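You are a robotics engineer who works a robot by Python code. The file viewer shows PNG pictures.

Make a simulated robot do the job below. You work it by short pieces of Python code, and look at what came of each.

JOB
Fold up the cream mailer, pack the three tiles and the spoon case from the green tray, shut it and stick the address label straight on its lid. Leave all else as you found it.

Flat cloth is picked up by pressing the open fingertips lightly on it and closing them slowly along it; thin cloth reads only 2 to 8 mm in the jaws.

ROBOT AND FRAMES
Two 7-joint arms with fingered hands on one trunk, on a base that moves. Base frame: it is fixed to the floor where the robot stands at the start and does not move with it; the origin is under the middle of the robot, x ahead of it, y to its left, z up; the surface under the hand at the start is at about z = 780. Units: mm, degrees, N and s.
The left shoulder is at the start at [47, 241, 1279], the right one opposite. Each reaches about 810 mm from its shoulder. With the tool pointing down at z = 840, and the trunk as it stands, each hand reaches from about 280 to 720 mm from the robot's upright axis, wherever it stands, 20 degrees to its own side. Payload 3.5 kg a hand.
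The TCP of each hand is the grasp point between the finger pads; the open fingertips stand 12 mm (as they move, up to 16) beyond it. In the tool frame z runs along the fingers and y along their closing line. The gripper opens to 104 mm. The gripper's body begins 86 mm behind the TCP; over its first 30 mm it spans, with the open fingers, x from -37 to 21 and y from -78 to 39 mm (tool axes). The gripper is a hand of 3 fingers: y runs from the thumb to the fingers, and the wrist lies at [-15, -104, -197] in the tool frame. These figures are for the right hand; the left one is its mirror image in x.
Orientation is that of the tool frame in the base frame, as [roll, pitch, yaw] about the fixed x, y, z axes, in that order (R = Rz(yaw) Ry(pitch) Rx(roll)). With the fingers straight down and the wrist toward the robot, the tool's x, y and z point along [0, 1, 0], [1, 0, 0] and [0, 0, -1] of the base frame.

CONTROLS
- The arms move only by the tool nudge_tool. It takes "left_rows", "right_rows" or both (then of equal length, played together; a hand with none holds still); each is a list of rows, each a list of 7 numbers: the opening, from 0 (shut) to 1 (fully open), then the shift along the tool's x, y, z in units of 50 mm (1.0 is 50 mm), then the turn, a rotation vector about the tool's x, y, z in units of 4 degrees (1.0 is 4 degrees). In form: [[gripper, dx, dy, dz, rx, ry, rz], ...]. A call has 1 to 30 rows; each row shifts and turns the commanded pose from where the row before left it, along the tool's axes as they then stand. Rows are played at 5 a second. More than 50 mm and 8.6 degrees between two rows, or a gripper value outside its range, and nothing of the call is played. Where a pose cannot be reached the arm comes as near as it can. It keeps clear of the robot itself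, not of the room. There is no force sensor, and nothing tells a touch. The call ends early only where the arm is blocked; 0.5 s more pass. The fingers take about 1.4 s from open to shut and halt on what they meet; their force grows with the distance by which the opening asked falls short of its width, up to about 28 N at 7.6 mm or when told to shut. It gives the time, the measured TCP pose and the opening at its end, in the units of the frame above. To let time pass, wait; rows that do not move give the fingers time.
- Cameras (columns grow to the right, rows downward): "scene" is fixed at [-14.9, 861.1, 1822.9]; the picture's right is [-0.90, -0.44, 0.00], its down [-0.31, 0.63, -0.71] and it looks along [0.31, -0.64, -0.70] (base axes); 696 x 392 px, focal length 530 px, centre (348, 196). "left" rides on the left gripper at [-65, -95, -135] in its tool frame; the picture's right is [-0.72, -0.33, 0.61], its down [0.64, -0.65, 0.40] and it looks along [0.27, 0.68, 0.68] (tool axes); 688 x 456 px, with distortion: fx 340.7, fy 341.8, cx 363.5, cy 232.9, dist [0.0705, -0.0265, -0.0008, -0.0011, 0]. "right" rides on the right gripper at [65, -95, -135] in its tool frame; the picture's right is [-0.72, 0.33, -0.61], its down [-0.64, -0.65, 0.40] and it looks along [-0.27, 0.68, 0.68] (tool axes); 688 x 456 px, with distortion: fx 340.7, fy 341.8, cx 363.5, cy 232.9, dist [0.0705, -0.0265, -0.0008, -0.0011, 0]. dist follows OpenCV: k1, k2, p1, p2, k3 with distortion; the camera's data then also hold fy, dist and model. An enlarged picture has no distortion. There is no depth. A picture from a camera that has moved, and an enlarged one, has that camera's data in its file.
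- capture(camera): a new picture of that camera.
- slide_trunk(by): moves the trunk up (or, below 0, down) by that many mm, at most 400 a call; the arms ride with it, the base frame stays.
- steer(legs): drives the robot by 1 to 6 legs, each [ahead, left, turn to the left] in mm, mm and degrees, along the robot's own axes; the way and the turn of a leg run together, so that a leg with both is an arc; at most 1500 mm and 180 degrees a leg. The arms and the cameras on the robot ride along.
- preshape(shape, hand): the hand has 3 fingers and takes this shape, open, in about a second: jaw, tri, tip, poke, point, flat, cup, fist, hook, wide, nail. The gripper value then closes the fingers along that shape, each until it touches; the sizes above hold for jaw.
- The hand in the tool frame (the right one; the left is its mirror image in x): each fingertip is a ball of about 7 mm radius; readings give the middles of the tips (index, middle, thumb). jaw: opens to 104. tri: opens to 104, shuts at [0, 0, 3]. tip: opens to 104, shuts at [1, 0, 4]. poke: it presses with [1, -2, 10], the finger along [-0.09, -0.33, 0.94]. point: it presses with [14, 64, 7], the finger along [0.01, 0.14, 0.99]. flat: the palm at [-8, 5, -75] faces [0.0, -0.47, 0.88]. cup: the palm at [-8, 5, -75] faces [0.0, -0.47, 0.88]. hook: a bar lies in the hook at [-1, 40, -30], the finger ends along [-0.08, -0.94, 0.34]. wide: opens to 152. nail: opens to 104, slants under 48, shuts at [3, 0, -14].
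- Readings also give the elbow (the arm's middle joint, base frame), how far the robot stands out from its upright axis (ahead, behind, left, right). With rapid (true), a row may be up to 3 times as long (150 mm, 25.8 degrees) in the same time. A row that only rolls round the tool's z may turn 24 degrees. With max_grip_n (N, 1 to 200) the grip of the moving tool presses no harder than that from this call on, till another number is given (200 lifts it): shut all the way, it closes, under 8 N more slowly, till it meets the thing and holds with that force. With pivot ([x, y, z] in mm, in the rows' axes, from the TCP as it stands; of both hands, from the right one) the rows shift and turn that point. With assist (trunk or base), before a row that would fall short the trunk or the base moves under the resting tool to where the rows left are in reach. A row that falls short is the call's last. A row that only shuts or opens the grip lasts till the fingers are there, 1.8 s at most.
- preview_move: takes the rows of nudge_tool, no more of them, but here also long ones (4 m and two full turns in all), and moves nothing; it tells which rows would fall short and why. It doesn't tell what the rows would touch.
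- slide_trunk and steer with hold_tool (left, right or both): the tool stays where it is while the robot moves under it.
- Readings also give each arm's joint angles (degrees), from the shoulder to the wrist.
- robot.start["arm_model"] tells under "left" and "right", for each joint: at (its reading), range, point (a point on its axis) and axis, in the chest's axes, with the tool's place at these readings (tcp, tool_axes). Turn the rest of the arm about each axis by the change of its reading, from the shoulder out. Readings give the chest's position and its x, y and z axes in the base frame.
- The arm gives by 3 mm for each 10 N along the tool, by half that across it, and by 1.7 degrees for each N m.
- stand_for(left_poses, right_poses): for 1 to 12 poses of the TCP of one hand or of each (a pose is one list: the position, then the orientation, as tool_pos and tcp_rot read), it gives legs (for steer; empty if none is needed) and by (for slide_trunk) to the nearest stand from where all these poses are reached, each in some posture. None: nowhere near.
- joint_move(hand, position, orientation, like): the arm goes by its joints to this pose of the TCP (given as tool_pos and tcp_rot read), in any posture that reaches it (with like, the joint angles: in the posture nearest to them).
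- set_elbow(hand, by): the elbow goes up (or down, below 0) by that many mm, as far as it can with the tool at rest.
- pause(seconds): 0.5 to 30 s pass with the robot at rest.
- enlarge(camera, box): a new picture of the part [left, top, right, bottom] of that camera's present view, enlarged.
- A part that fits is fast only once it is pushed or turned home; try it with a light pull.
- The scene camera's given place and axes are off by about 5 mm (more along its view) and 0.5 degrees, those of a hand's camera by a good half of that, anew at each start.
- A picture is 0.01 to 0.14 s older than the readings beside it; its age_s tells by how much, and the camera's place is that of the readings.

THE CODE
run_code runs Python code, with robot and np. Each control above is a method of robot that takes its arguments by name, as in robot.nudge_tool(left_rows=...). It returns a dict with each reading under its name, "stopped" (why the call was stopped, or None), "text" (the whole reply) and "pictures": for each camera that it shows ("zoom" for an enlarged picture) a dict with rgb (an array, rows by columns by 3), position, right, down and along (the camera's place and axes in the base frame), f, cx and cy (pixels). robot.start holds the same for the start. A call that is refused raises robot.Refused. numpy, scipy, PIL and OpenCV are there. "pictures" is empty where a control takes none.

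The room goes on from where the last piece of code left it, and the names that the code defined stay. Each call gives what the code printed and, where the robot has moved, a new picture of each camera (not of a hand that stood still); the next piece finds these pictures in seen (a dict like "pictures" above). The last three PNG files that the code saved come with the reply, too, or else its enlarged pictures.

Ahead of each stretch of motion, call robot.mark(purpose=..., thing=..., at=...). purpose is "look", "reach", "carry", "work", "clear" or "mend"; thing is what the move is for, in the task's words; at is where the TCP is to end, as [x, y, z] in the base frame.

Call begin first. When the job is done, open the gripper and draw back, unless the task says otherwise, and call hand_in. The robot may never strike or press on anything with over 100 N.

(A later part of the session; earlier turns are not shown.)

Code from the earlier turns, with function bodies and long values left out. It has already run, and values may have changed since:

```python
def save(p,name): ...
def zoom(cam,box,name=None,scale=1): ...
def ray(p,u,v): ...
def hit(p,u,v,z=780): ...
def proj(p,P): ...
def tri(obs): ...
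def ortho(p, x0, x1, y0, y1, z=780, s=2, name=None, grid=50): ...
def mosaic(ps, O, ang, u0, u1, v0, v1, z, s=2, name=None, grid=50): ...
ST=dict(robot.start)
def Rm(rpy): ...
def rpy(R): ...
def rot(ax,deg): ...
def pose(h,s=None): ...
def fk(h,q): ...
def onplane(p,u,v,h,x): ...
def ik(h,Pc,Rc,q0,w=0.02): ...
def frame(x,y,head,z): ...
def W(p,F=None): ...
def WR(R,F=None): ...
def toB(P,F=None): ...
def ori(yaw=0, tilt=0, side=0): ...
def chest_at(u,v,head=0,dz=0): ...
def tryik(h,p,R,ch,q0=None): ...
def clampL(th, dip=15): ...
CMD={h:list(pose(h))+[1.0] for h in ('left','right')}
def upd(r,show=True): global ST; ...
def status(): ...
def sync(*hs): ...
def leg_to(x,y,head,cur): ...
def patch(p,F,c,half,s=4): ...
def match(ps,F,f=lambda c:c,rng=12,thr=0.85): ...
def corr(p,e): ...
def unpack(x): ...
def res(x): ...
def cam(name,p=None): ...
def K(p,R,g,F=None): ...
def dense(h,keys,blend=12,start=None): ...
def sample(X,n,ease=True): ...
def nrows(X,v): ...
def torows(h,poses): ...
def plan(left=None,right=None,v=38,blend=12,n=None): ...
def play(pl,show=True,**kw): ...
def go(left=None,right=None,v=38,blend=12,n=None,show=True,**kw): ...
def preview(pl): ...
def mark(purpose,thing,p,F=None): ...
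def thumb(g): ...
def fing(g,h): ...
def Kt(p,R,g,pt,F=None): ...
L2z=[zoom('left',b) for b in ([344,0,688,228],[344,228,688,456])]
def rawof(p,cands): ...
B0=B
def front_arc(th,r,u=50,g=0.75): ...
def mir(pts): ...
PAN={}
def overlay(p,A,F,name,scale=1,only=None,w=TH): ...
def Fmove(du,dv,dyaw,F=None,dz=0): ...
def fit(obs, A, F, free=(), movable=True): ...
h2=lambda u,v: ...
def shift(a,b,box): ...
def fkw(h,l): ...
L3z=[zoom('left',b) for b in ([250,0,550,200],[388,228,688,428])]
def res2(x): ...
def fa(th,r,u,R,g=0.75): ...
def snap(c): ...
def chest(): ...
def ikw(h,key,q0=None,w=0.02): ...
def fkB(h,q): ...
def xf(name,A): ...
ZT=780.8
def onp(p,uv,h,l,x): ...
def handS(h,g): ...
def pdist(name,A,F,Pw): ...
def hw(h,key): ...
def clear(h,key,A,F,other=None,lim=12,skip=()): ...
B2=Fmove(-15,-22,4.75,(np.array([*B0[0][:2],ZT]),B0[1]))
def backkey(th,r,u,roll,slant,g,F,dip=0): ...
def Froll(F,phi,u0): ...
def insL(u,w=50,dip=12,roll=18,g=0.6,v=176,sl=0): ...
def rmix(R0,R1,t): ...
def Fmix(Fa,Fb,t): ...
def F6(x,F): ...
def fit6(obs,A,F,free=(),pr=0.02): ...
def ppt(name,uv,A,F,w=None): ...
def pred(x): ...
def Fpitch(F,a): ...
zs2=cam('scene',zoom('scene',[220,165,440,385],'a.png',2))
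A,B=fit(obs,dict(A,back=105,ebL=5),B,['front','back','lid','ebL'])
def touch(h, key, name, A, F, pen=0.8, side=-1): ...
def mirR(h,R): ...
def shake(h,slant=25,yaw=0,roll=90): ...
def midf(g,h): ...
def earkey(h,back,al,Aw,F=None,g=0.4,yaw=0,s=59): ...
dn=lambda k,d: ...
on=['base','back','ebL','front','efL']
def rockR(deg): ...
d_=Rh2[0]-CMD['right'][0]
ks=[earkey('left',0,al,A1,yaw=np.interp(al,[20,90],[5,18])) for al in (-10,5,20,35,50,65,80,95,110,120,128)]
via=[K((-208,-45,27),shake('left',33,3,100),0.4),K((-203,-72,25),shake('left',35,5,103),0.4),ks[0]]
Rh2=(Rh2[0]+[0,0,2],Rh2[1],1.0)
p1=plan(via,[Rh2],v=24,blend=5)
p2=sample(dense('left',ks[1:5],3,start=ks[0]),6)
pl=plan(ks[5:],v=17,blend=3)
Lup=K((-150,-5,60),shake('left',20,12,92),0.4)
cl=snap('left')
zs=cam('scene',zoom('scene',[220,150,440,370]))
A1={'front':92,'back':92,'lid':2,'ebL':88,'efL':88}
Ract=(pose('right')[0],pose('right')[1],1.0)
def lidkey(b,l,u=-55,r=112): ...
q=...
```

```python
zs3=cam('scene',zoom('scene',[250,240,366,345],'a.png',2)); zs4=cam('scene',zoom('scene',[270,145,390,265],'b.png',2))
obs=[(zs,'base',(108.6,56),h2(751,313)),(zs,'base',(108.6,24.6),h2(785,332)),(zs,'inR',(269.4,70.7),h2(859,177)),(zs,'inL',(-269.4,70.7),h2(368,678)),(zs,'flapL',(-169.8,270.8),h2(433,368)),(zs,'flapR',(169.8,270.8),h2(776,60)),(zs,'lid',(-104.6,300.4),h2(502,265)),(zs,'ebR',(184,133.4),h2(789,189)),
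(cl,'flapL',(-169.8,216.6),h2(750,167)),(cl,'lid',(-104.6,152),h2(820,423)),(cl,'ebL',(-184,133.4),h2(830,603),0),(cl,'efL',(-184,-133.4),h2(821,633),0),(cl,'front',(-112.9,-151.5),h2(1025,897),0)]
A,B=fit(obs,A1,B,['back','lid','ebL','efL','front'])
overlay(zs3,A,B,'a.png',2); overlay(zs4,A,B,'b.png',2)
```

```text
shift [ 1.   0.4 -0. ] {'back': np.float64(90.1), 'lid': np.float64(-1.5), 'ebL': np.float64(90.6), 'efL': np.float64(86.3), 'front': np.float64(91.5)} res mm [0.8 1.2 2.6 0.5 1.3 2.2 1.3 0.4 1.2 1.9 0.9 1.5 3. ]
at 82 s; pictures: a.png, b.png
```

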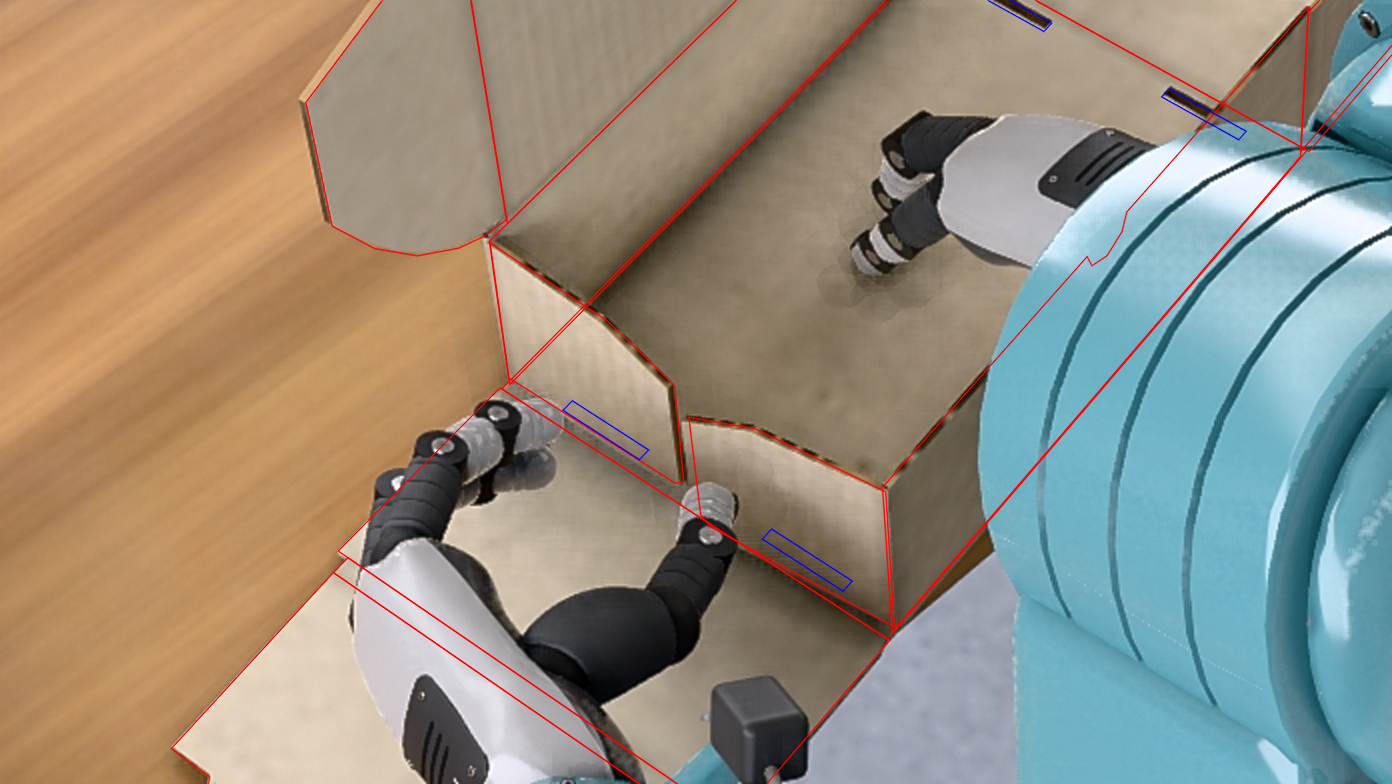

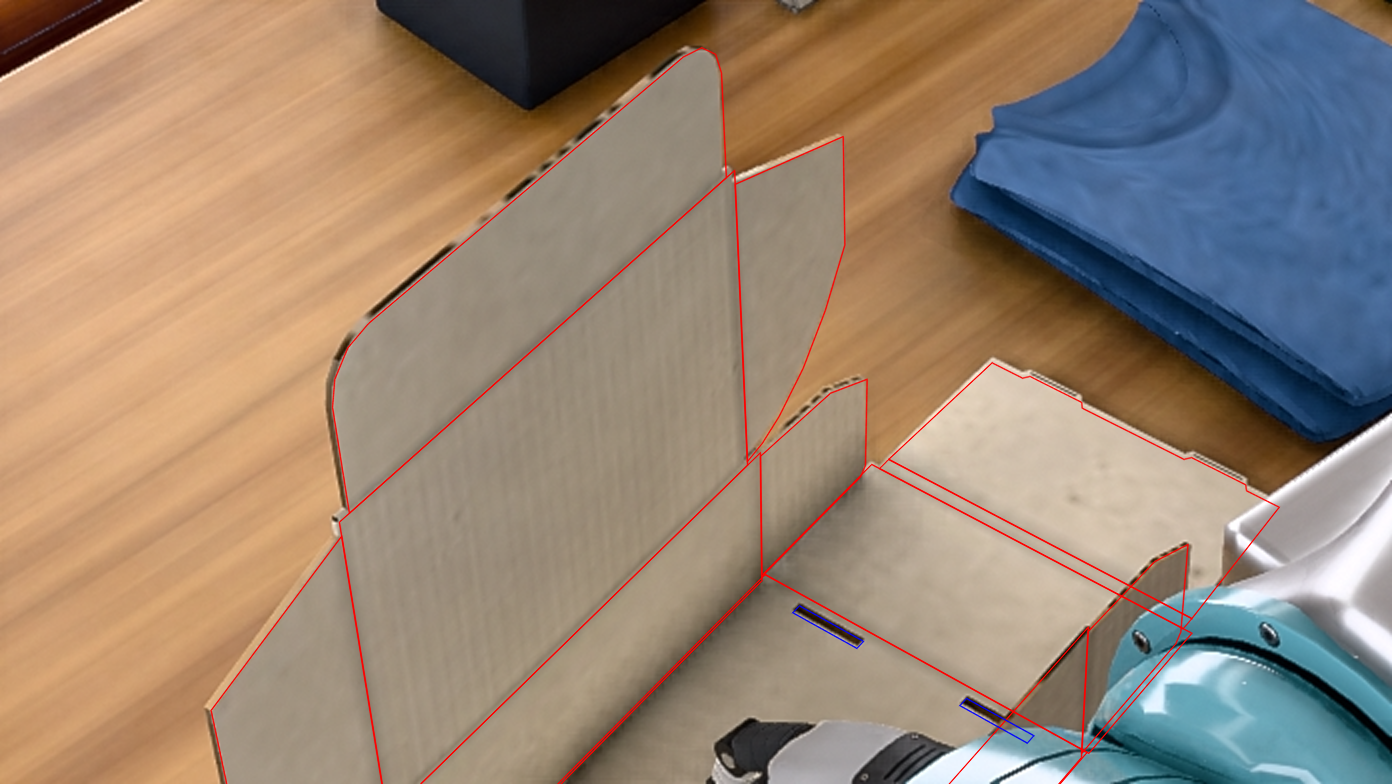

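```python
for z_ in (ZT,ZT-4):
    pts=[hit(cam('left',L3z[0]),*uv,z_) for uv in [(300,62),(500,146),(688,227)]]+[hit(cam('left',L2z[0]),*uv,z_) for uv in [(76,67)]]
    print([toB(p,B0).round(1)[:2] for p in pts],[toB(p).round(1)[:2] for p in pts])
print([ (toB(hit(zs2,*h2(*uv),ZT),B0).round(1)[:2],toB(hit(zs2,*h2(*uv),ZT)).round(1)[:2]) for uv in [(506,735),(466,784)]])
zs5=cam('scene',zoom('scene',[190,310,310,392],'a.png',2))
for n,uv in dict(crate1=(77,224),crate2=(210,388)).items():
    print(n,[toB(hit(cam('scene'),*uv,z_)).round() for z_ in (860,900)])
```

```text
[array([170.2, -93.4]), array([  40., -105.]), array([ -27.5, -110.7]), array([190.5, -92.6])] [array([ 154.6, -105.8]), array([ 25.4, -85.6]), array([-41.4, -74.8]), array([ 174.5, -109.9])]
[array([179.2, -94.6]), array([  45.4, -106.6]), array([ -23.9, -112.4]), array([199.2, -93.7])] [array([ 163. , -109.2]), array([ 30.3, -88.4]), array([-38.4, -77.3]), array([ 182.6, -113.1])]
[(array([-258.9, -138. ]), array([-272.5,  -45.3])), (array([-293.8, -148.3]), array([-308.9,  -46.9]))]
crate1 [array([-298.,  576.,   79.]), array([-312.,  532.,  119.])]
crate2 [array([-399.,    0.,   79.]), array([-408.,  -20.,  119.])]
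at 82 s; pictures: a.png
```

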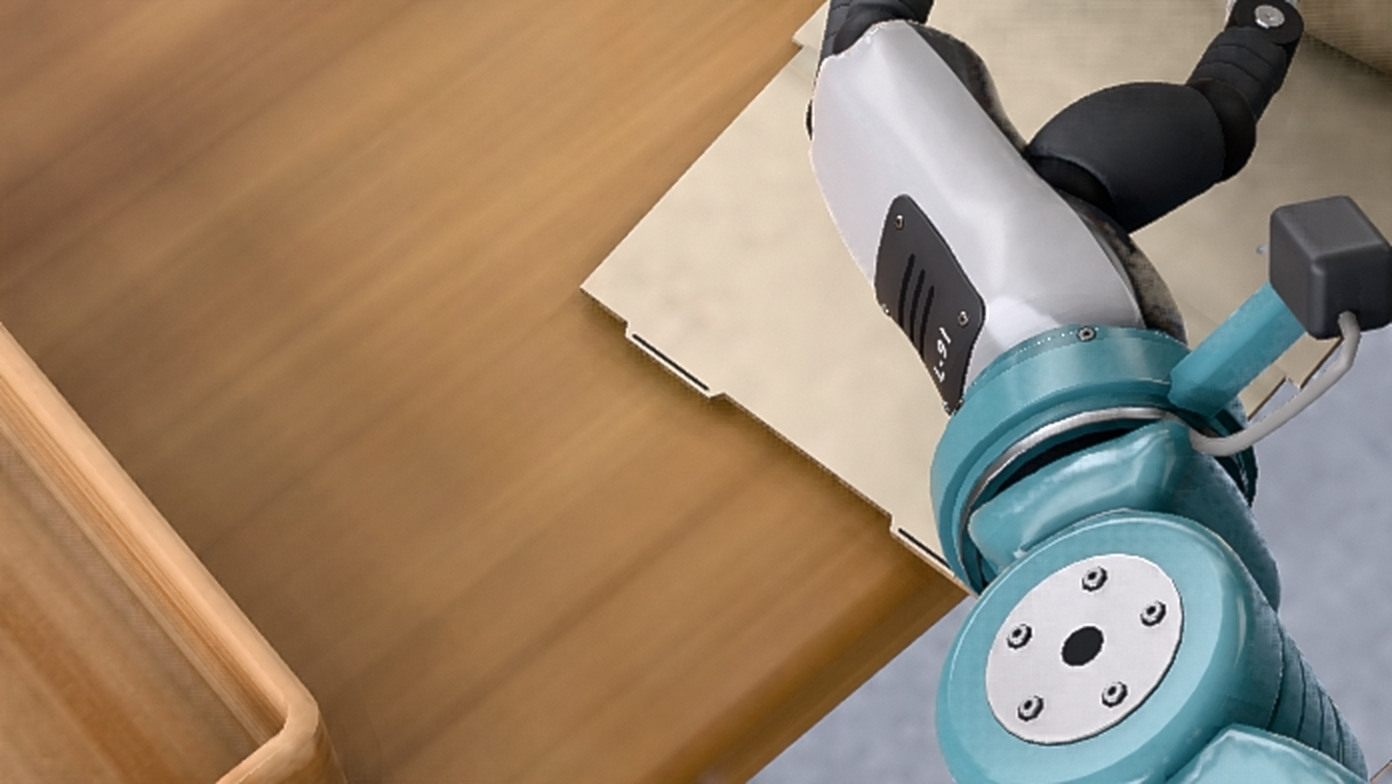

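```python
def clear(h,key,A,F,other=None,lim=12,skip=()):
    N,P,r=hw(h,key); out=[]
    D={n:pdist(n,A,F,P)-r for n in PAN if n not in skip}
    q=toB(P,B0); ev=np.maximum(0,(-114+0.088*q[:,0])-q[:,1]); D['TABLE']=np.hypot(ev,np.maximum(P[:,2]-ZT,0))-r
    t=toB(P,B2); D['CRATE']=np.linalg.norm(np.maximum(0,np.stack([t[:,0]+385,-85-t[:,1],t[:,2]-110],1)),axis=1)-r
    D['SHIRT']=np.linalg.norm(np.maximum(0,np.stack([295-t[:,0],-60-t[:,1],t[:,1]-250,t[:,2]-45],1)),axis=1)-r
    if other is not None:
        N2,P2,r2=hw('left' if h=='right' else 'right',other); D['HAND']=(np.linalg.norm(P[:,None]-P2,axis=-1)-r2).min(1)-r
    for n,d in D.items():
        for part in dict.fromkeys(N):
            m=d[N==part].min()
            if m<lim: out.append((round(float(m)),part+'-'+n))
    return ' '.join(f'{b}:{a}' for a,b in sorted(out))
print(toB(W((-399,0,79)),B2),toB(W((-298,576,79)),B2))
def liftkey(h,be,A,F,r=120,v=-60,g=0.8,yaw=-25,tilt=55,contact=True):
    b=np.radians(be); u=-115.8-r*np.cos(b)-9.5*np.sin(b); w=2.4+r*np.sin(b)-9.5*np.cos(b); S=h[0].upper()
    k=Kt((u if h=='left' else -u,v,w),mirR(h,ori(yaw,tilt)),g,thumb(g),F)
    return touch(h,k,'in'+S,dict(A,**{'side'+S:be}),F) if contact else k
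Rh3=K((45,-63,-2),ori(0,4),1.0); Ract=K((45,-60,7),ori(0,6),1.0); print('R',clear('right',Ract,A,B))
q=ST['left_joint angles']
pre=[liftkey('left',-5,A,B,v=-90,contact=False),liftkey('left',-5,A,B,v=-61,contact=False)]
for k in pre: q,e,a=ikw('left',k,q); print(q.round(),round(e),toB(k[0]).round(),clear('left',k,A,B,Ract))
def lk(h,be,A,F): return liftkey(h,be,A,F,v=np.interp(be,[8,25],[-61,-54]),yaw=np.interp(be,[10,80],[-25,-45]),tilt=np.interp(be,[10,80],[55,50]))
for be in (0,10,25,45,65,80):
    k=lk('left',be,A,B); q,e,a=ikw('left',k,q); print(be,q.round(),round(e),toB(k[0]).round(),clear('left',k,dict(A,sideL=be),B,Ract))
```

```text
[-384.73702519  -70.95611134   79.        ] [-377.557151    513.78780647   79.        ]
R ftip-base:-1 ftip-TABLE:2 thumb-front:4 fing-base:8 palm-front:8 fing-TABLE:11
[-25.  36. -34.  90.  49.  53. -25.] 0 [-223.  -66.   24.] 
[-21.  37. -34.  89.  49.  50. -24.] 0 [-223.  -37.   24.] thumb-inL:-2 ttip-TABLE:3 ttip-inL:10 thumb-TABLE:11
0 [-21.  37. -34.  88.  49.  50. -24.] 0 [-225.  -37.   23.] thumb-inL:-1 ttip-TABLE:4 ttip-inL:11 thumb-TABLE:12
10 [-24.  39. -31.  95.  52.  47. -27.] 0 [-226.  -37.   45.] thumb-inL:-1 ttip-TABLE:4 ttip-inL:10
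25 [-26.  44. -29. 102.  54.  42. -27.] 0 [-222.  -31.   72.] thumb-inL:-1
45 [-29.  48. -25. 114.  58.  32. -32.] 0 [-197.  -31.  116.] thumb-inL:-1 ttip-inL:7
65 [-27.  46. -22. 122.  62.  19. -38.] 0 [-156.  -32.  147.] ttip-inL:-1 thumb-inL:1
80 [-25.  41. -21. 124.  63.   9. -41.] 0 [-125.  -33.  158.] ttip-inL:-1 thumb-inL:3
at 82 s; pictures: none, as the robot has not moved
```

```python
def ikw(h,key,q0=None,w=0.02):
    c,C=chest(); return ik(h,C.T@(key[0]-c),C.T@key[1],ST[h+'_joint angles'] if q0 is None else q0,w)
def track(h,keys,step=10):
    X=dense(h,keys,4); q=np.array(ST[h+'_joint angles'],float); out=[]
    for k in sample(X,max(2,len(X)//step),False):
        q,e,a=ikw(h,k,q); out.append((q,e,a))
    return out
for yaw,tilt,side in [(-25,55,0),(-50,52,0),(-62,50,0),(-50,45,-25),(-40,45,-35)]:
    def kk(v,u=-236,w=-14): return Kt((u,v,w),ori(yaw,tilt,side),0.8,thumb(.8))
    ks_=[kk(-100,-225,40),kk(-90),kk(-61)]
    o=track('left',ks_); print(yaw,tilt,side,[x[0][4:].round().tolist() for x in o[::4]],o[-1][0].round(),max(round(x[1]) for x in o)); print('   ',clear('left',ks_[-1],A,B,Ract))
```

```text
-25 55 0 [[117.0, -17.0, -33.0], [115.0, -18.0, -41.0], [113.0, -20.0, -50.0], [113.0, -22.0, -60.0], [113.0, -26.0, -71.0], [114.0, -30.0, -81.0], [115.0, -34.0, -92.0], [117.0, -39.0, -103.0], [118.0, -44.0, -114.0], [120.0, -49.0, -124.0], [122.0, -53.0, -130.0], [124.0, -55.0, -134.0]] [ -24.  -14.   28.   90.  123.  -53. -132.] 0
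    thumb-inL:-3 ttip-TABLE:4 ttip-inL:6 thumb-TABLE:12
-50 52 0 [[118.0, -19.0, -34.0], [117.0, -23.0, -43.0], [117.0, -28.0, -53.0], [117.0, -32.0, -61.0], [117.0, -37.0, -70.0], [118.0, -41.0, -78.0], [118.0, -44.0, -86.0], [118.0, -48.0, -94.0], [118.0, -52.0, -102.0], [118.0, -55.0, -109.0], [119.0, -59.0, -116.0], [120.0, -63.0, -122.0]] [ -21.    6.   19.   85.  120.  -62. -120.] 0
    thumb-inL:-8 ttip-TABLE:4 ttip-inL:6 thumb-TABLE:10
-62 50 0 [[118.0, -19.0, -34.0], [118.0, -25.0, -44.0], [118.0, -31.0, -52.0], [119.0, -36.0, -61.0], [119.0, -41.0, -68.0], [119.0, -45.0, -76.0], [119.0, -49.0, -83.0], [119.0, -53.0, -89.0], [118.0, -56.0, -96.0], [118.0, -59.0, -102.0], [117.0, -62.0, -108.0], [118.0, -65.0, -115.0], [118.0, -67.0, -117.0]] [ -18.   14.   15.   82.  118.  -67. -117.] 0
    thumb-inL:-9 ttip-TABLE:4 ttip-inL:6 thumb-TABLE:8
-50 45 -25 [[118.0, -20.0, -34.0], [119.0, -27.0, -43.0], [120.0, -34.0, -51.0], [121.0, -40.0, -58.0], [121.0, -46.0, -65.0], [121.0, -51.0, -71.0], [121.0, -55.0, -77.0], [120.0, -59.0, -82.0], [120.0, -62.0, -88.0], [119.0, -66.0, -93.0], [120.0, -70.0, -100.0]] [-10.  21.   8.  73. 120. -71. -99.] 0
    thumb-inL:-9 ttip-TABLE:4 thumb-TABLE:5 ttip-inL:6
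-40 45 -35 [[118.0, -20.0, -34.0], [120.0, -28.0, -44.0], [121.0, -36.0, -52.0], [122.0, -43.0, -60.0], [123.0, -48.0, -66.0], [123.0, -54.0, -73.0], [123.0, -59.0, -79.0], [123.0, -63.0, -84.0], [123.0, -68.0, -90.0], [123.0, -72.0, -97.0]] [ -9.  20.   9.  68. 123. -73. -96.] 0
    thumb-inL:-8 ttip-TABLE:3 thumb-TABLE:5 ttip-inL:6
at 82 s; pictures: none, as the robot has not moved
```

```python
def lk(h,be,A,F,v0=-63): return liftkey(h,be,A,F,v=np.interp(be,[12,28],[v0,-54]),yaw=np.interp(be,[10,80],[-35,-55]),tilt=np.interp(be,[10,80],[55,45]))
def sideA(h,A,be,phi=-90):
    S=h[0].upper(); return dict(A,**{'side'+S:be,'spine'+S:(phi+90)/2,'in'+S:(phi+90)/2})
def rollkey(h,be,phi,A,F,rp=52,tilt=30,g=0.55,v=-3,back=False,yaw=-90,pen=0.8,tpen=0.8):
    S=h[0].upper(); sg=-1 if h=='left' else 1; A_=sideA(h,A,be,phi); R=mirR(h,ori(yaw,tilt))
    def mk(g):
        p=toB(ppt('in'+S,(sg*(197.1+rp),v),A_,F,-7),F)
        return touch(h,Kt(p,R,g,fing(g,h),F),'in'+S,A_,F,pen)
    if not back: return mk(g),A_
    def gap(g):
        k=mk(g); N,P,r=hw(h,k); m=(N=='ttip')|(N=='thumb'); return (sg*toB(P[m],F)[:,0]-r[m])[toB(P[m],F)[:,2]<84].min()-118.2+tpen
    lo,hi=0.0,0.9
    for _ in range(12):
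        mid=(lo+hi)/2
        if gap(mid)>0: hi=mid
        else: lo=mid
    return mk(hi),A_
def rollpath(h,A,F,be0=48):
    out=[]
    for be,phi,rp,t,g in [(be0,-86,48,18,0.45),(62,-84,50,24,0.48),(76,-80,52,30,0.5),(88,-72,54,34,0.52),(90,-55,56,35,0.55),(90,-35,57,35,0.58),(90,-15,57,33,0.6)]:
        out.append(rollkey(h,be,phi,A,F,rp,t,g))
    for phi,rp,t in [(0,56,30),(15,54,25),(30,51,19),(45,47,12),(60,43,6),(72,39,2),(82,36,0)]:
        out.append(rollkey(h,90,phi,A,F,rp,t,back=True))
    return out
RP=rollpath('left',A,B)
for k,A_ in RP:
    th_=toB(k[0]+k[1]@thumb(k[2])).round(); fi=toB(k[0]+k[1]@fing(k[2],'left')).round()
    print(A_['sideL'],2*A_['inL']-90,round(k[2],2),'th',th_,'f',fi,clear('left',k,A_,B,Ract,lim=10),'| R',clear('right',Ract,A_,B,lim=25,skip=('base','front')).replace('TABLE','T'))
```

```text
Traceback (most recent call last):
  File "code69", line 25, in <module>
    RP=rollpath('left',A,B)
  File "code69", line 23, in rollpath
    out.append(rollkey(h,90,phi,A,F,rp,t,back=True))
               ~~~~~~~^^^^^^^^^^^^^^^^^^^^^^^^^^^^^
  File "code69", line 15, in rollkey
    if gap(mid)>0: hi=mid
       ~~~^^^^^
  File "code69", line 11, in gap
    k=mk(g); N,P,r=hw(h,k); m=(N=='ttip')|(N=='thumb'); return (sg*toB(P[m],F)[:,0]-r[m])[toB(P[m],F)[:,2]<84].min()-118.2+tpen
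                                                               ~~~~~~~~~~~~~~~~~~~~~~~~~~~~~~~~~~~~~~~~~~~~~~~~~~~^^
ValueError: zero-size array to reduction operation minimum which has no identity
at 82 s; pictures: none, as the robot has not moved
```

```python
def rollkey(h,be,phi,A,F,rp=52,tilt=30,g=0.55,v=-3,back=False,yaw=-90,pen=0.8,tpen=0.8):
    S=h[0].upper(); sg=-1 if h=='left' else 1; A_=sideA(h,A,be,phi); R=mirR(h,ori(yaw,tilt))
    def mk(g):
        p=toB(ppt('in'+S,(sg*(197.1+rp),v),A_,F,-7),F); k=Kt(p,R,g,fing(g,h),F)
        if not back: return touch(h,k,'in'+S,A_,F,pen)
        N,P,r=hw(h,k); m=(N=='ftip'); Rp,t=xf('in'+S,A_); d=(-((toB(P[m],F)-t)@Rp)[:,2]-r[m]).min()+pen
        return (k[0]+F[1]@Rp[:,2]*d,k[1],g)
    if not back: return mk(g),A_
    def gap(g):
        k=mk(g); N,P,r=hw(h,k); m=(N=='ttip'); return (sg*toB(P[m],F)[:,0]-r[m]).min()-118.2+tpen
    lo,hi=0.0,0.9
    for _ in range(12):
        mid=(lo+hi)/2
        if gap(mid)>0: hi=mid
        else: lo=mid
    return mk(hi),A_
def showpath(h,RP,F,other):
    S=h[0].upper(); oh='right' if h=='left' else 'left'
    for k,A_ in RP:
        th_=toB(k[0]+k[1]@thumb(k[2]),F).round(); fi=toB(k[0]+k[1]@fing(k[2],h),F).round()
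        print(A_['side'+S],2*A_['in'+S]-90,round(k[2],2),'th',th_,'f',fi,clear(h,k,A_,F,other,lim=8),'| O',clear(oh,other,A_,F,lim=20,skip=[n for n in PAN if n not in ('in'+S,'spine'+S,'side'+S)]).replace('TABLE','T'))
RP=rollpath('left',A,B); showpath('left',RP,B,Ract)
```

```text
48 -86.0 0.45 th [-294.   -5.   55.] f [-236.   -3.   73.] fing-inL:-1 | O ftip-T:2 fing-T:11 thumb-T:17 ttip-T:17
62 -84.0 0.48 th [-257.   -6.   86.] f [-197.   -3.  111.] fing-inL:-1 | O ftip-T:2 fing-T:11 thumb-T:17 ttip-T:17
76 -80.0 0.5 th [-214.   -5.  100.] f [-156.   -3.  132.] fing-inL:-1 ftip-inL:8 | O ftip-T:2 fing-T:11 thumb-T:17 ttip-T:17
88 -72.0 0.52 th [-169.   -5.  101.] f [-111.   -3.  138.] fing-inL:-1 ftip-inL:-1 | O ftip-T:2 fing-T:11 thumb-T:17 ttip-T:17
90 -55.0 0.55 th [-149.   -5.   94.] f [-89.  -3. 134.] ftip-inL:-1 fing-inL:3 | O ftip-T:2 fing-T:11 thumb-T:17 ttip-T:17
90 -35.0 0.58 th [-133.   -5.   81.] f [-71.  -3. 123.] ftip-inL:-1 fing-inL:6 ttip-sideL:8 | O ftip-T:2 fing-T:11 thumb-T:17 ttip-T:17
90 -15.0 0.6 th [-124.   -6.   65.] f [-59.  -3. 106.] ftip-inL:-1 ttip-sideL:-1 ttip-efL:0 thumb-sideL:6 fing-inL:7 thumb-spineL:8 ttip-spineL:8 | O ftip-T:2 fing-T:11 thumb-T:17 ttip-T:17
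90 0.0 0.63 th [-125.   -6.   52.] f [-55.  -3.  91.] ttip-efL:-2 ftip-inL:-1 ttip-sideL:-1 thumb-efL:4 thumb-sideL:6 fing-inL:7 ttip-ebL:8 | O ftip-T:2 fing-T:11 thumb-T:17 ttip-T:17
90 15.0 0.58 th [-125.   -5.   45.] f [-56.  -3.  76.] ttip-efL:-2 ftip-inL:-1 ttip-sideL:-1 thumb-efL:4 thumb-sideL:5 fing-inL:7 ttip-ebL:8 | O ftip-T:2 fing-T:11 thumb-T:17 ttip-T:17
90 30.0 0.5 th [-125.   -5.   42.] f [-62.  -3.  63.] ttip-efL:-2 ftip-inL:-1 ttip-sideL:-1 thumb-efL:3 thumb-sideL:5 fing-inL:7 ttip-ebL:8 | O ftip-T:2 fing-T:11 thumb-T:17 ttip-T:17
90 45.0 0.39 th [-125.   -6.   42.] f [-70.  -3.  53.] ttip-efL:-2 ftip-inL:-1 ttip-sideL:-1 thumb-efL:2 thumb-sideL:4 fing-inL:7 ttip-ebL:8 | O ftip-T:2 fing-T:11 thumb-T:17 ttip-T:17
90 60.0 0.29 th [-125.   -5.   43.] f [-80.  -3.  46.] ttip-efL:-2 ftip-inL:-1 ttip-sideL:-1 thumb-efL:2 thumb-sideL:4 fing-inL:7 ttip-ebL:8 | O ftip-T:2 fing-T:11 thumb-T:17 ttip-T:17
90 72.0 0.2 th [-124.   -6.   44.] f [-89.  -3.  44.] ttip-efL:-2 ftip-inL:-1 ttip-sideL:-1 thumb-efL:2 thumb-sideL:4 fing-inL:6 ttip-ebL:8 | O ftip-T:2 fing-T:11 thumb-T:17 ttip-T:17
90 82.0 0.14 th [-124.   -6.   44.] f [-96.  -3.  43.] ttip-efL:-2 ftip-inL:-1 ttip-sideL:-1 thumb-efL:2 thumb-sideL:4 fing-inL:6 ttip-ebL:8 | O ftip-T:2 fing-T:11 thumb-T:17 ttip-T:17
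at 82 s; pictures: none, as the robot has not moved
```

```python
def prek(h,v,w,u=-234,yaw=-35,tilt=55,F=None): return Kt((u if h=='left' else -u,v,w),mirR(h,ori(yaw,tilt)),0.8,thumb(.8),F)
Lk=[Kt((-215,-85,50),rmix(B[1].T@CMD['left'][1],ori(-35,55),0.6),0.65,thumb(.65)),prek('left',-100,8),prek('left',-92,-20)]
Rk=[K((-8,-58,24),ori(-6,6),1.0),K((42,-63,26),ori(0,4),1.0),Rh3]
pl=plan(Lk,Rk,v=34,blend=8); r=preview(pl)
for a,b in list(zip(pl['left'],pl['right']))[::2]: print(toB(a[0]).round(),clear('left',a,A,B,b,lim=9),'|',toB(b[0]).round(),clear('right',b,A,B,lim=5))
lift=[lk('left',be,A,B) for be in (0,8,16,25,35,45,55,65,73,80)]
loop=[K((-205,-25,140),ori(-70,38),0.6),K((-275,-8,125),ori(-88,22),0.45),K((-285,-4,75),ori(-90,18),0.45)]
r2=preview(plan(Lk+[prek('left',-64,-20)]+lift+loop+[k for k,_ in RP],v=38,blend=3))
```

```text
15 every row is in reach
left fingertips at the last pose, as now bent (base frame): [[328.0, 375.0, 824.0], [340.0, 387.0, 824.0], [309.0, 403.0, 778.0]]
right fingertips at the last pose, as now bent (base frame): [[340.0, 128.0, 780.0], [337.0, 111.0, 779.0], [222.0, 142.0, 773.0]]
[-153.   -7.   61.]  | [-13. -54.  -2.] ftip-base:-7 ftip-TABLE:-5 thumb-front:-4 palm-front:0 fing-base:1 fing-TABLE:4
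[-169.  -19.   65.]  | [-10. -56.  12.] thumb-front:3 ftip-base:5
[-187.  -32.   70.]  | [ -2. -58.  23.] 
[-204.  -46.   75.]  | [ 13. -60.  25.] 
[-216.  -58.   73.]  | [ 29. -62.  25.] 
[-217.  -68.   62.]  | [ 41. -63.  21.] 
[-219.  -77.   48.]  | [ 44. -63.   6.] ftip-base:-4 ftip-TABLE:-1 thumb-front:4
[-219.  -71.   22.]  | [ 45. -63.  -2.] ftip-TABLE:-7 ftip-base:-6 fing-base:-3 fing-TABLE:0 palm-front:0 thumb-front:1
37 every row is in reach
left fingertips at the last pose, as now bent (base frame): [[354.0, 247.0, 824.0], [371.0, 245.0, 824.0], [369.0, 303.0, 825.0]]
at 82 s; pictures: scene
```

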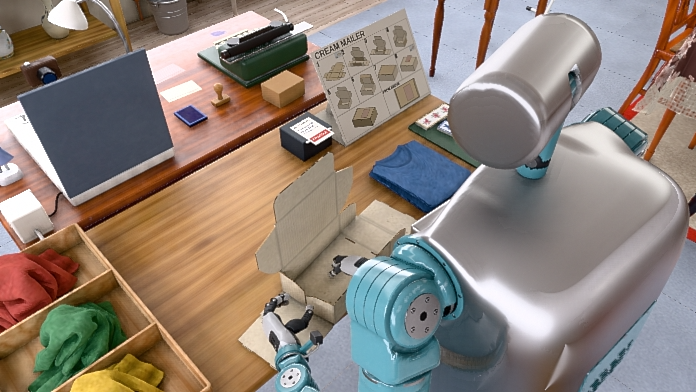

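```python
Rk=[K((-13,-54,22),ori(-9,7),1.0),K((42,-63,26),ori(0,4),1.0),Rh3]
mark('reach','cream mailer',toB(Lk[-1][0]))
play(plan(Lk,Rk,v=34,blend=6))
cl=snap('left'); zs=cam('scene',zoom('scene',[200,160,440,392])); overlay(zs,A,B,'a.png',2); overlay(cl,A,B,'b.png',2,only=['base','front','efL','sideL','inL'],w=0)
```

```text
left B [-218.5  -70.6   23.2] err [ 0.5 -0.   1.5] rerr [ 0.1 -0.2  0.2] w 83.1 q [-29, -1, 18, 87, 134, -54, -137] tips [[-5.6, 47.7, 3.7], [11.5, 48.7, 4.1], [-0.1, -48.8, 2.8]]
right B [ 43.9 -59.9   6.6] err [-1.1  3.1  8.6] rerr [ 1.9 -0.1 -0.1] w 102.6 q [17, 18, -64, 102, -16, -65, 58] tips [[6.0, 58.3, 2.9], [-10.8, 59.4, 3.1], [-1.0, -60.2, 2.5]]
t 84.9 chest [ -58. -390.  500.]
at 85 s; pictures: scene, right, left, a.png, b.png
```

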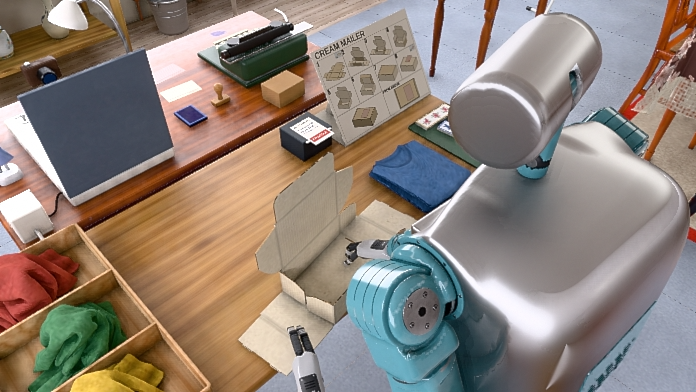

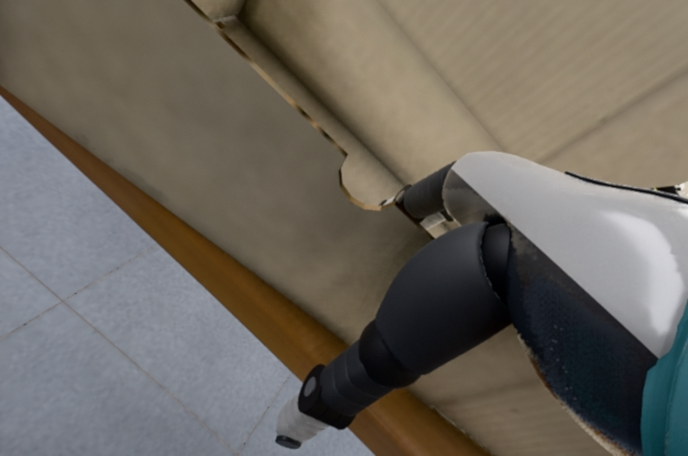

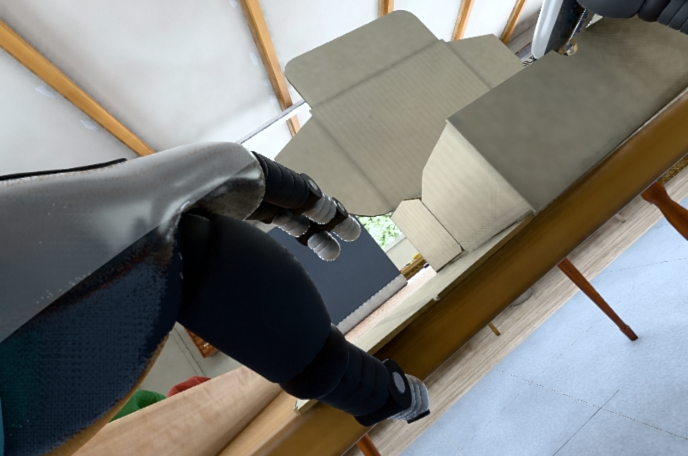

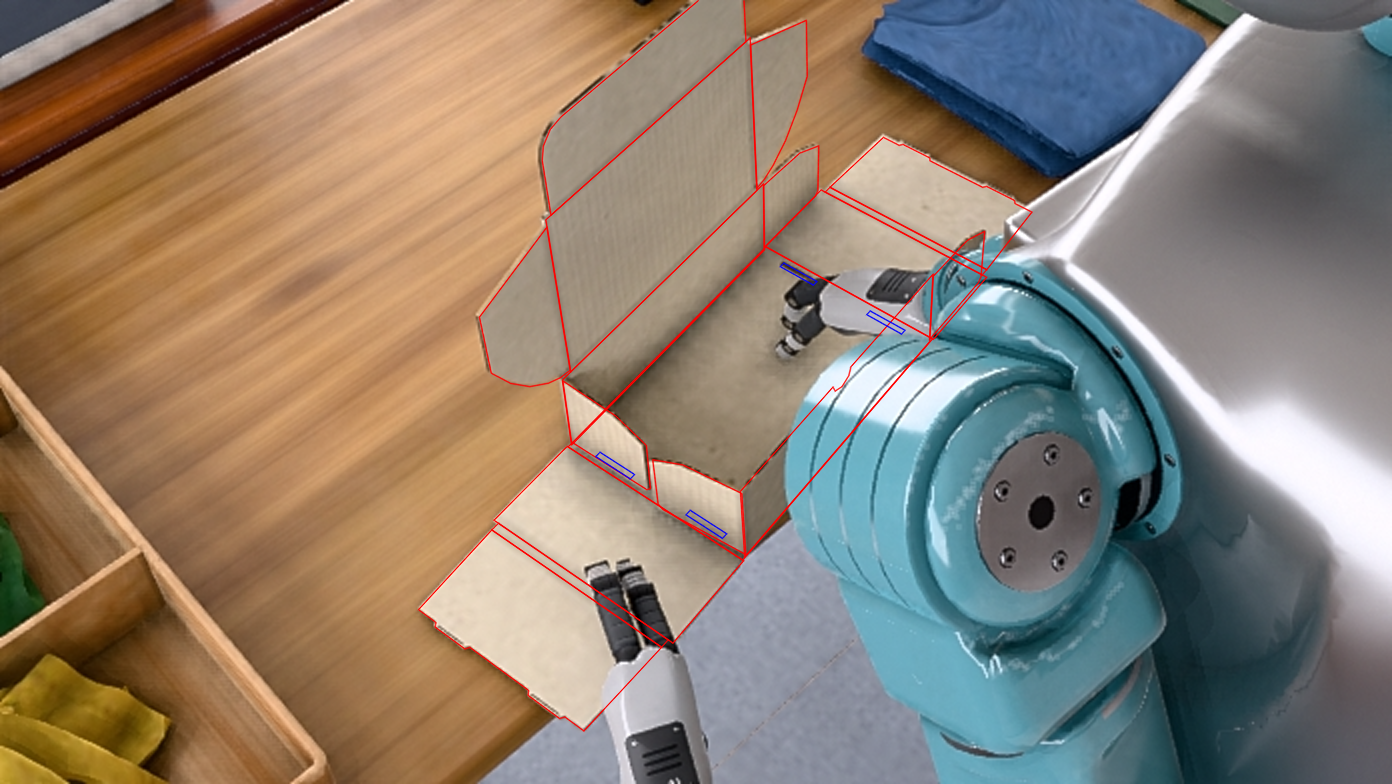

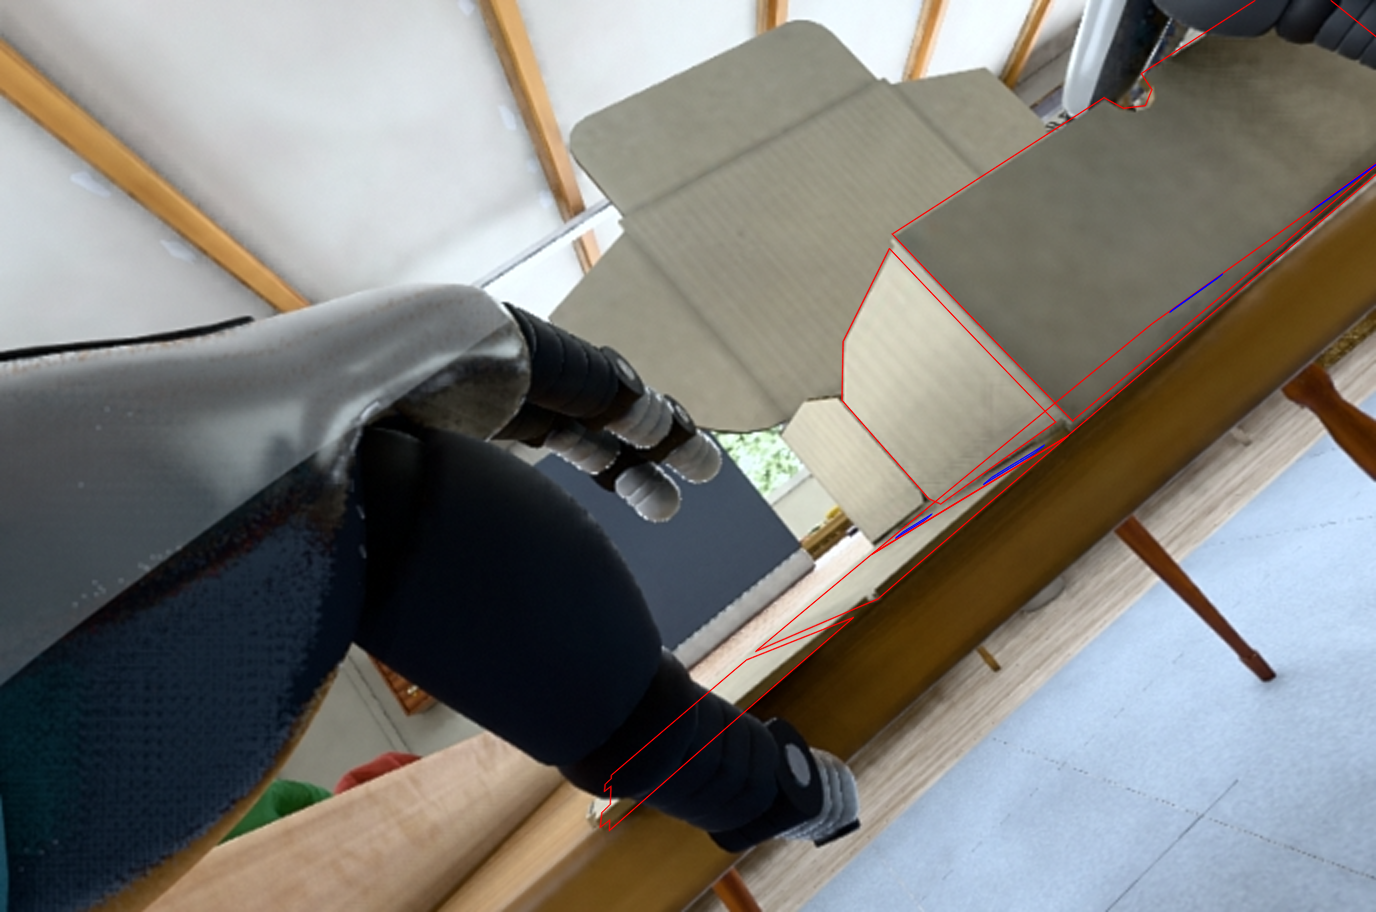

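```python
mark('work','cream mailer',toB(lift[-1][0]))
go(left=[prek('left',-64,-19)]+lift,v=22,blend=3)
cl=snap('left'); zs=cam('scene',zoom('scene',[220,200,400,392])); A_=sideA('left',A,76,-80); overlay(zs,A_,B,'a.png',2); overlay(cl,A_,B,'b.png',2,only=['base','front','efL','sideL','inL'],w=0)
```

```text
left B [-117.7  -34.5  156.2] err [0.9 0.6 0.7] rerr [0.3 0.1 0.2] w 83.0 q [-21, 44, -18, 124, 111, -6, -85] tips [[-5.6, 47.7, 3.7], [11.5, 48.7, 4.1], [-0.1, -48.8, 2.8]]
right B [ 44.4 -58.2   7.5] err [-0.6  4.8  9.5] rerr [ 2.1 -0.1 -0. ] w 103.9 q [18, 18, -64, 102, -16, -65, 58] tips [[6.0, 58.3, 2.9], [-11.1, 61.2, 3.6], [0.7, -59.3, 2.5]]
t 88.0 chest [ -58. -390.  498.]
at 88 s; pictures: scene, left, a.png, b.png
```

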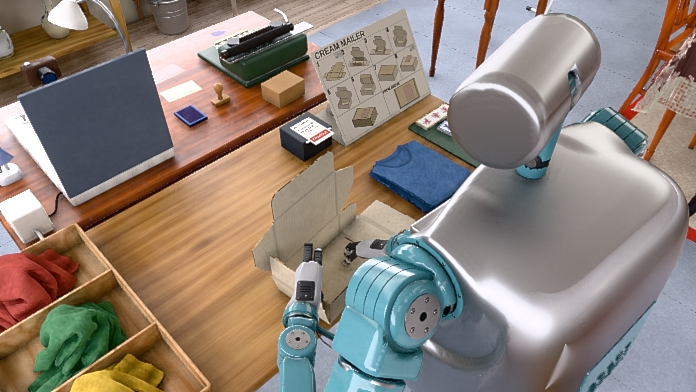

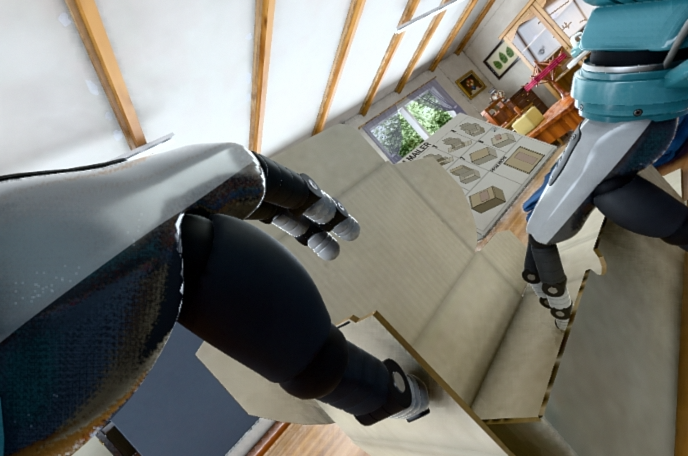

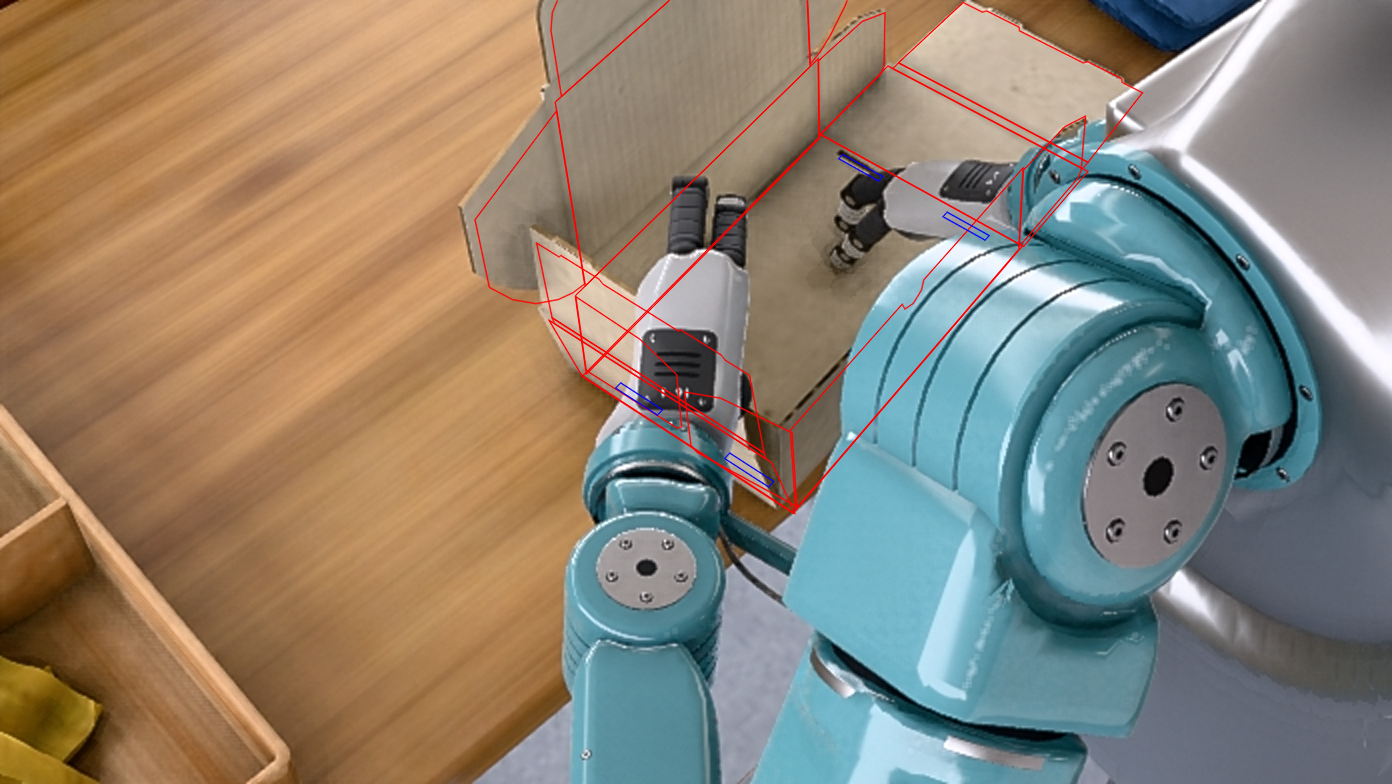

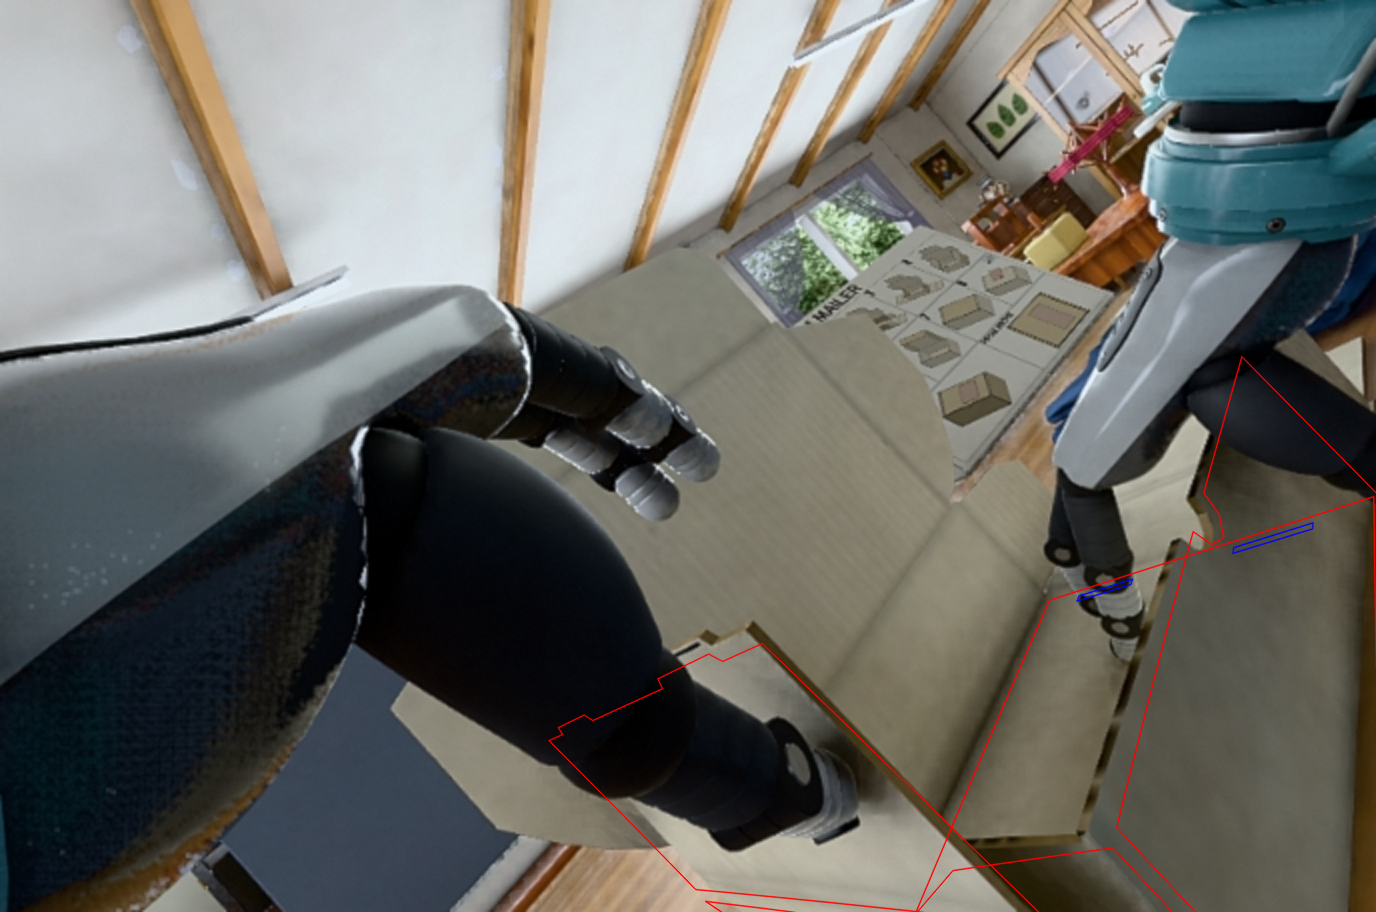

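```python
A50=sideA('left',A,47,-85)
loop=[K((-165,-34,146),ori(-62,42),0.75),K((-215,-25,135),ori(-72,36),0.6),K((-278,-8,125),ori(-88,22),0.45),K((-286,-4,72),ori(-90,18),0.45)]
pl=plan(loop,v=32,blend=8); preview(pl)
for a in pl['left']: print(toB(a[0]).round(),clear('left',a,A50,B,lim=14))
mark('reach','cream mailer',toB(loop[-1][0])); play(pl)
cl=snap('left'); zs=cam('scene',zoom('scene',[200,180,420,392])); overlay(zs,A50,B,'a.png',2); overlay(cl,A50,B,'b.png',2,only=['base','front','efL','ebL','sideL','inL'],w=0); overlay(snap('right'),A50,B,'c.png',2,only=['base','front'],w=0)
```

```text
11 every row is in reach
left fingertips at the last pose, as now bent (base frame): [[382.0, 402.0, 865.0], [399.0, 399.0, 865.0], [403.0, 492.0, 836.0]]
[-126.  -35.  154.] 
[-147.  -34.  150.] 
[-175.  -32.  144.] thumb-inL:-4 ttip-inL:-3
[-200.  -28.  138.] ttip-inL:6 thumb-inL:9
[-222.  -23.  134.] 
[-240.  -18.  131.] 
[-257.  -14.  128.] 
[-274.   -9.  124.] 
[-282.   -6.  101.] 
[-285.   -5.   79.] 
[-286.   -4.   72.] 
left B [-285.8   -4.1   71.6] err [ 0.2 -0.1 -0.4] rerr [ 0.  -0.   0.2] w 45.2 q [0, 58, -17, 90, 116, -60, -92] tips [[-5.7, 30.2, 3.5], [10.9, 30.1, 3.7], [0.1, -31.3, 2.5]]
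right B [ 44.4 -58.5   6.3] err [-0.6  4.5  8.3] rerr [ 2.  -0.1  0.1] w 103.6 q [18, 18, -64, 102, -16, -65, 58] tips [[6.0, 58.3, 2.9], [-10.9, 60.1, 3.3], [-0.4, -60.3, 2.2]]
t 90.9 chest [ -58. -390.  498.]
at 91 s; pictures: scene, left, a.png, b.png, c.png
```

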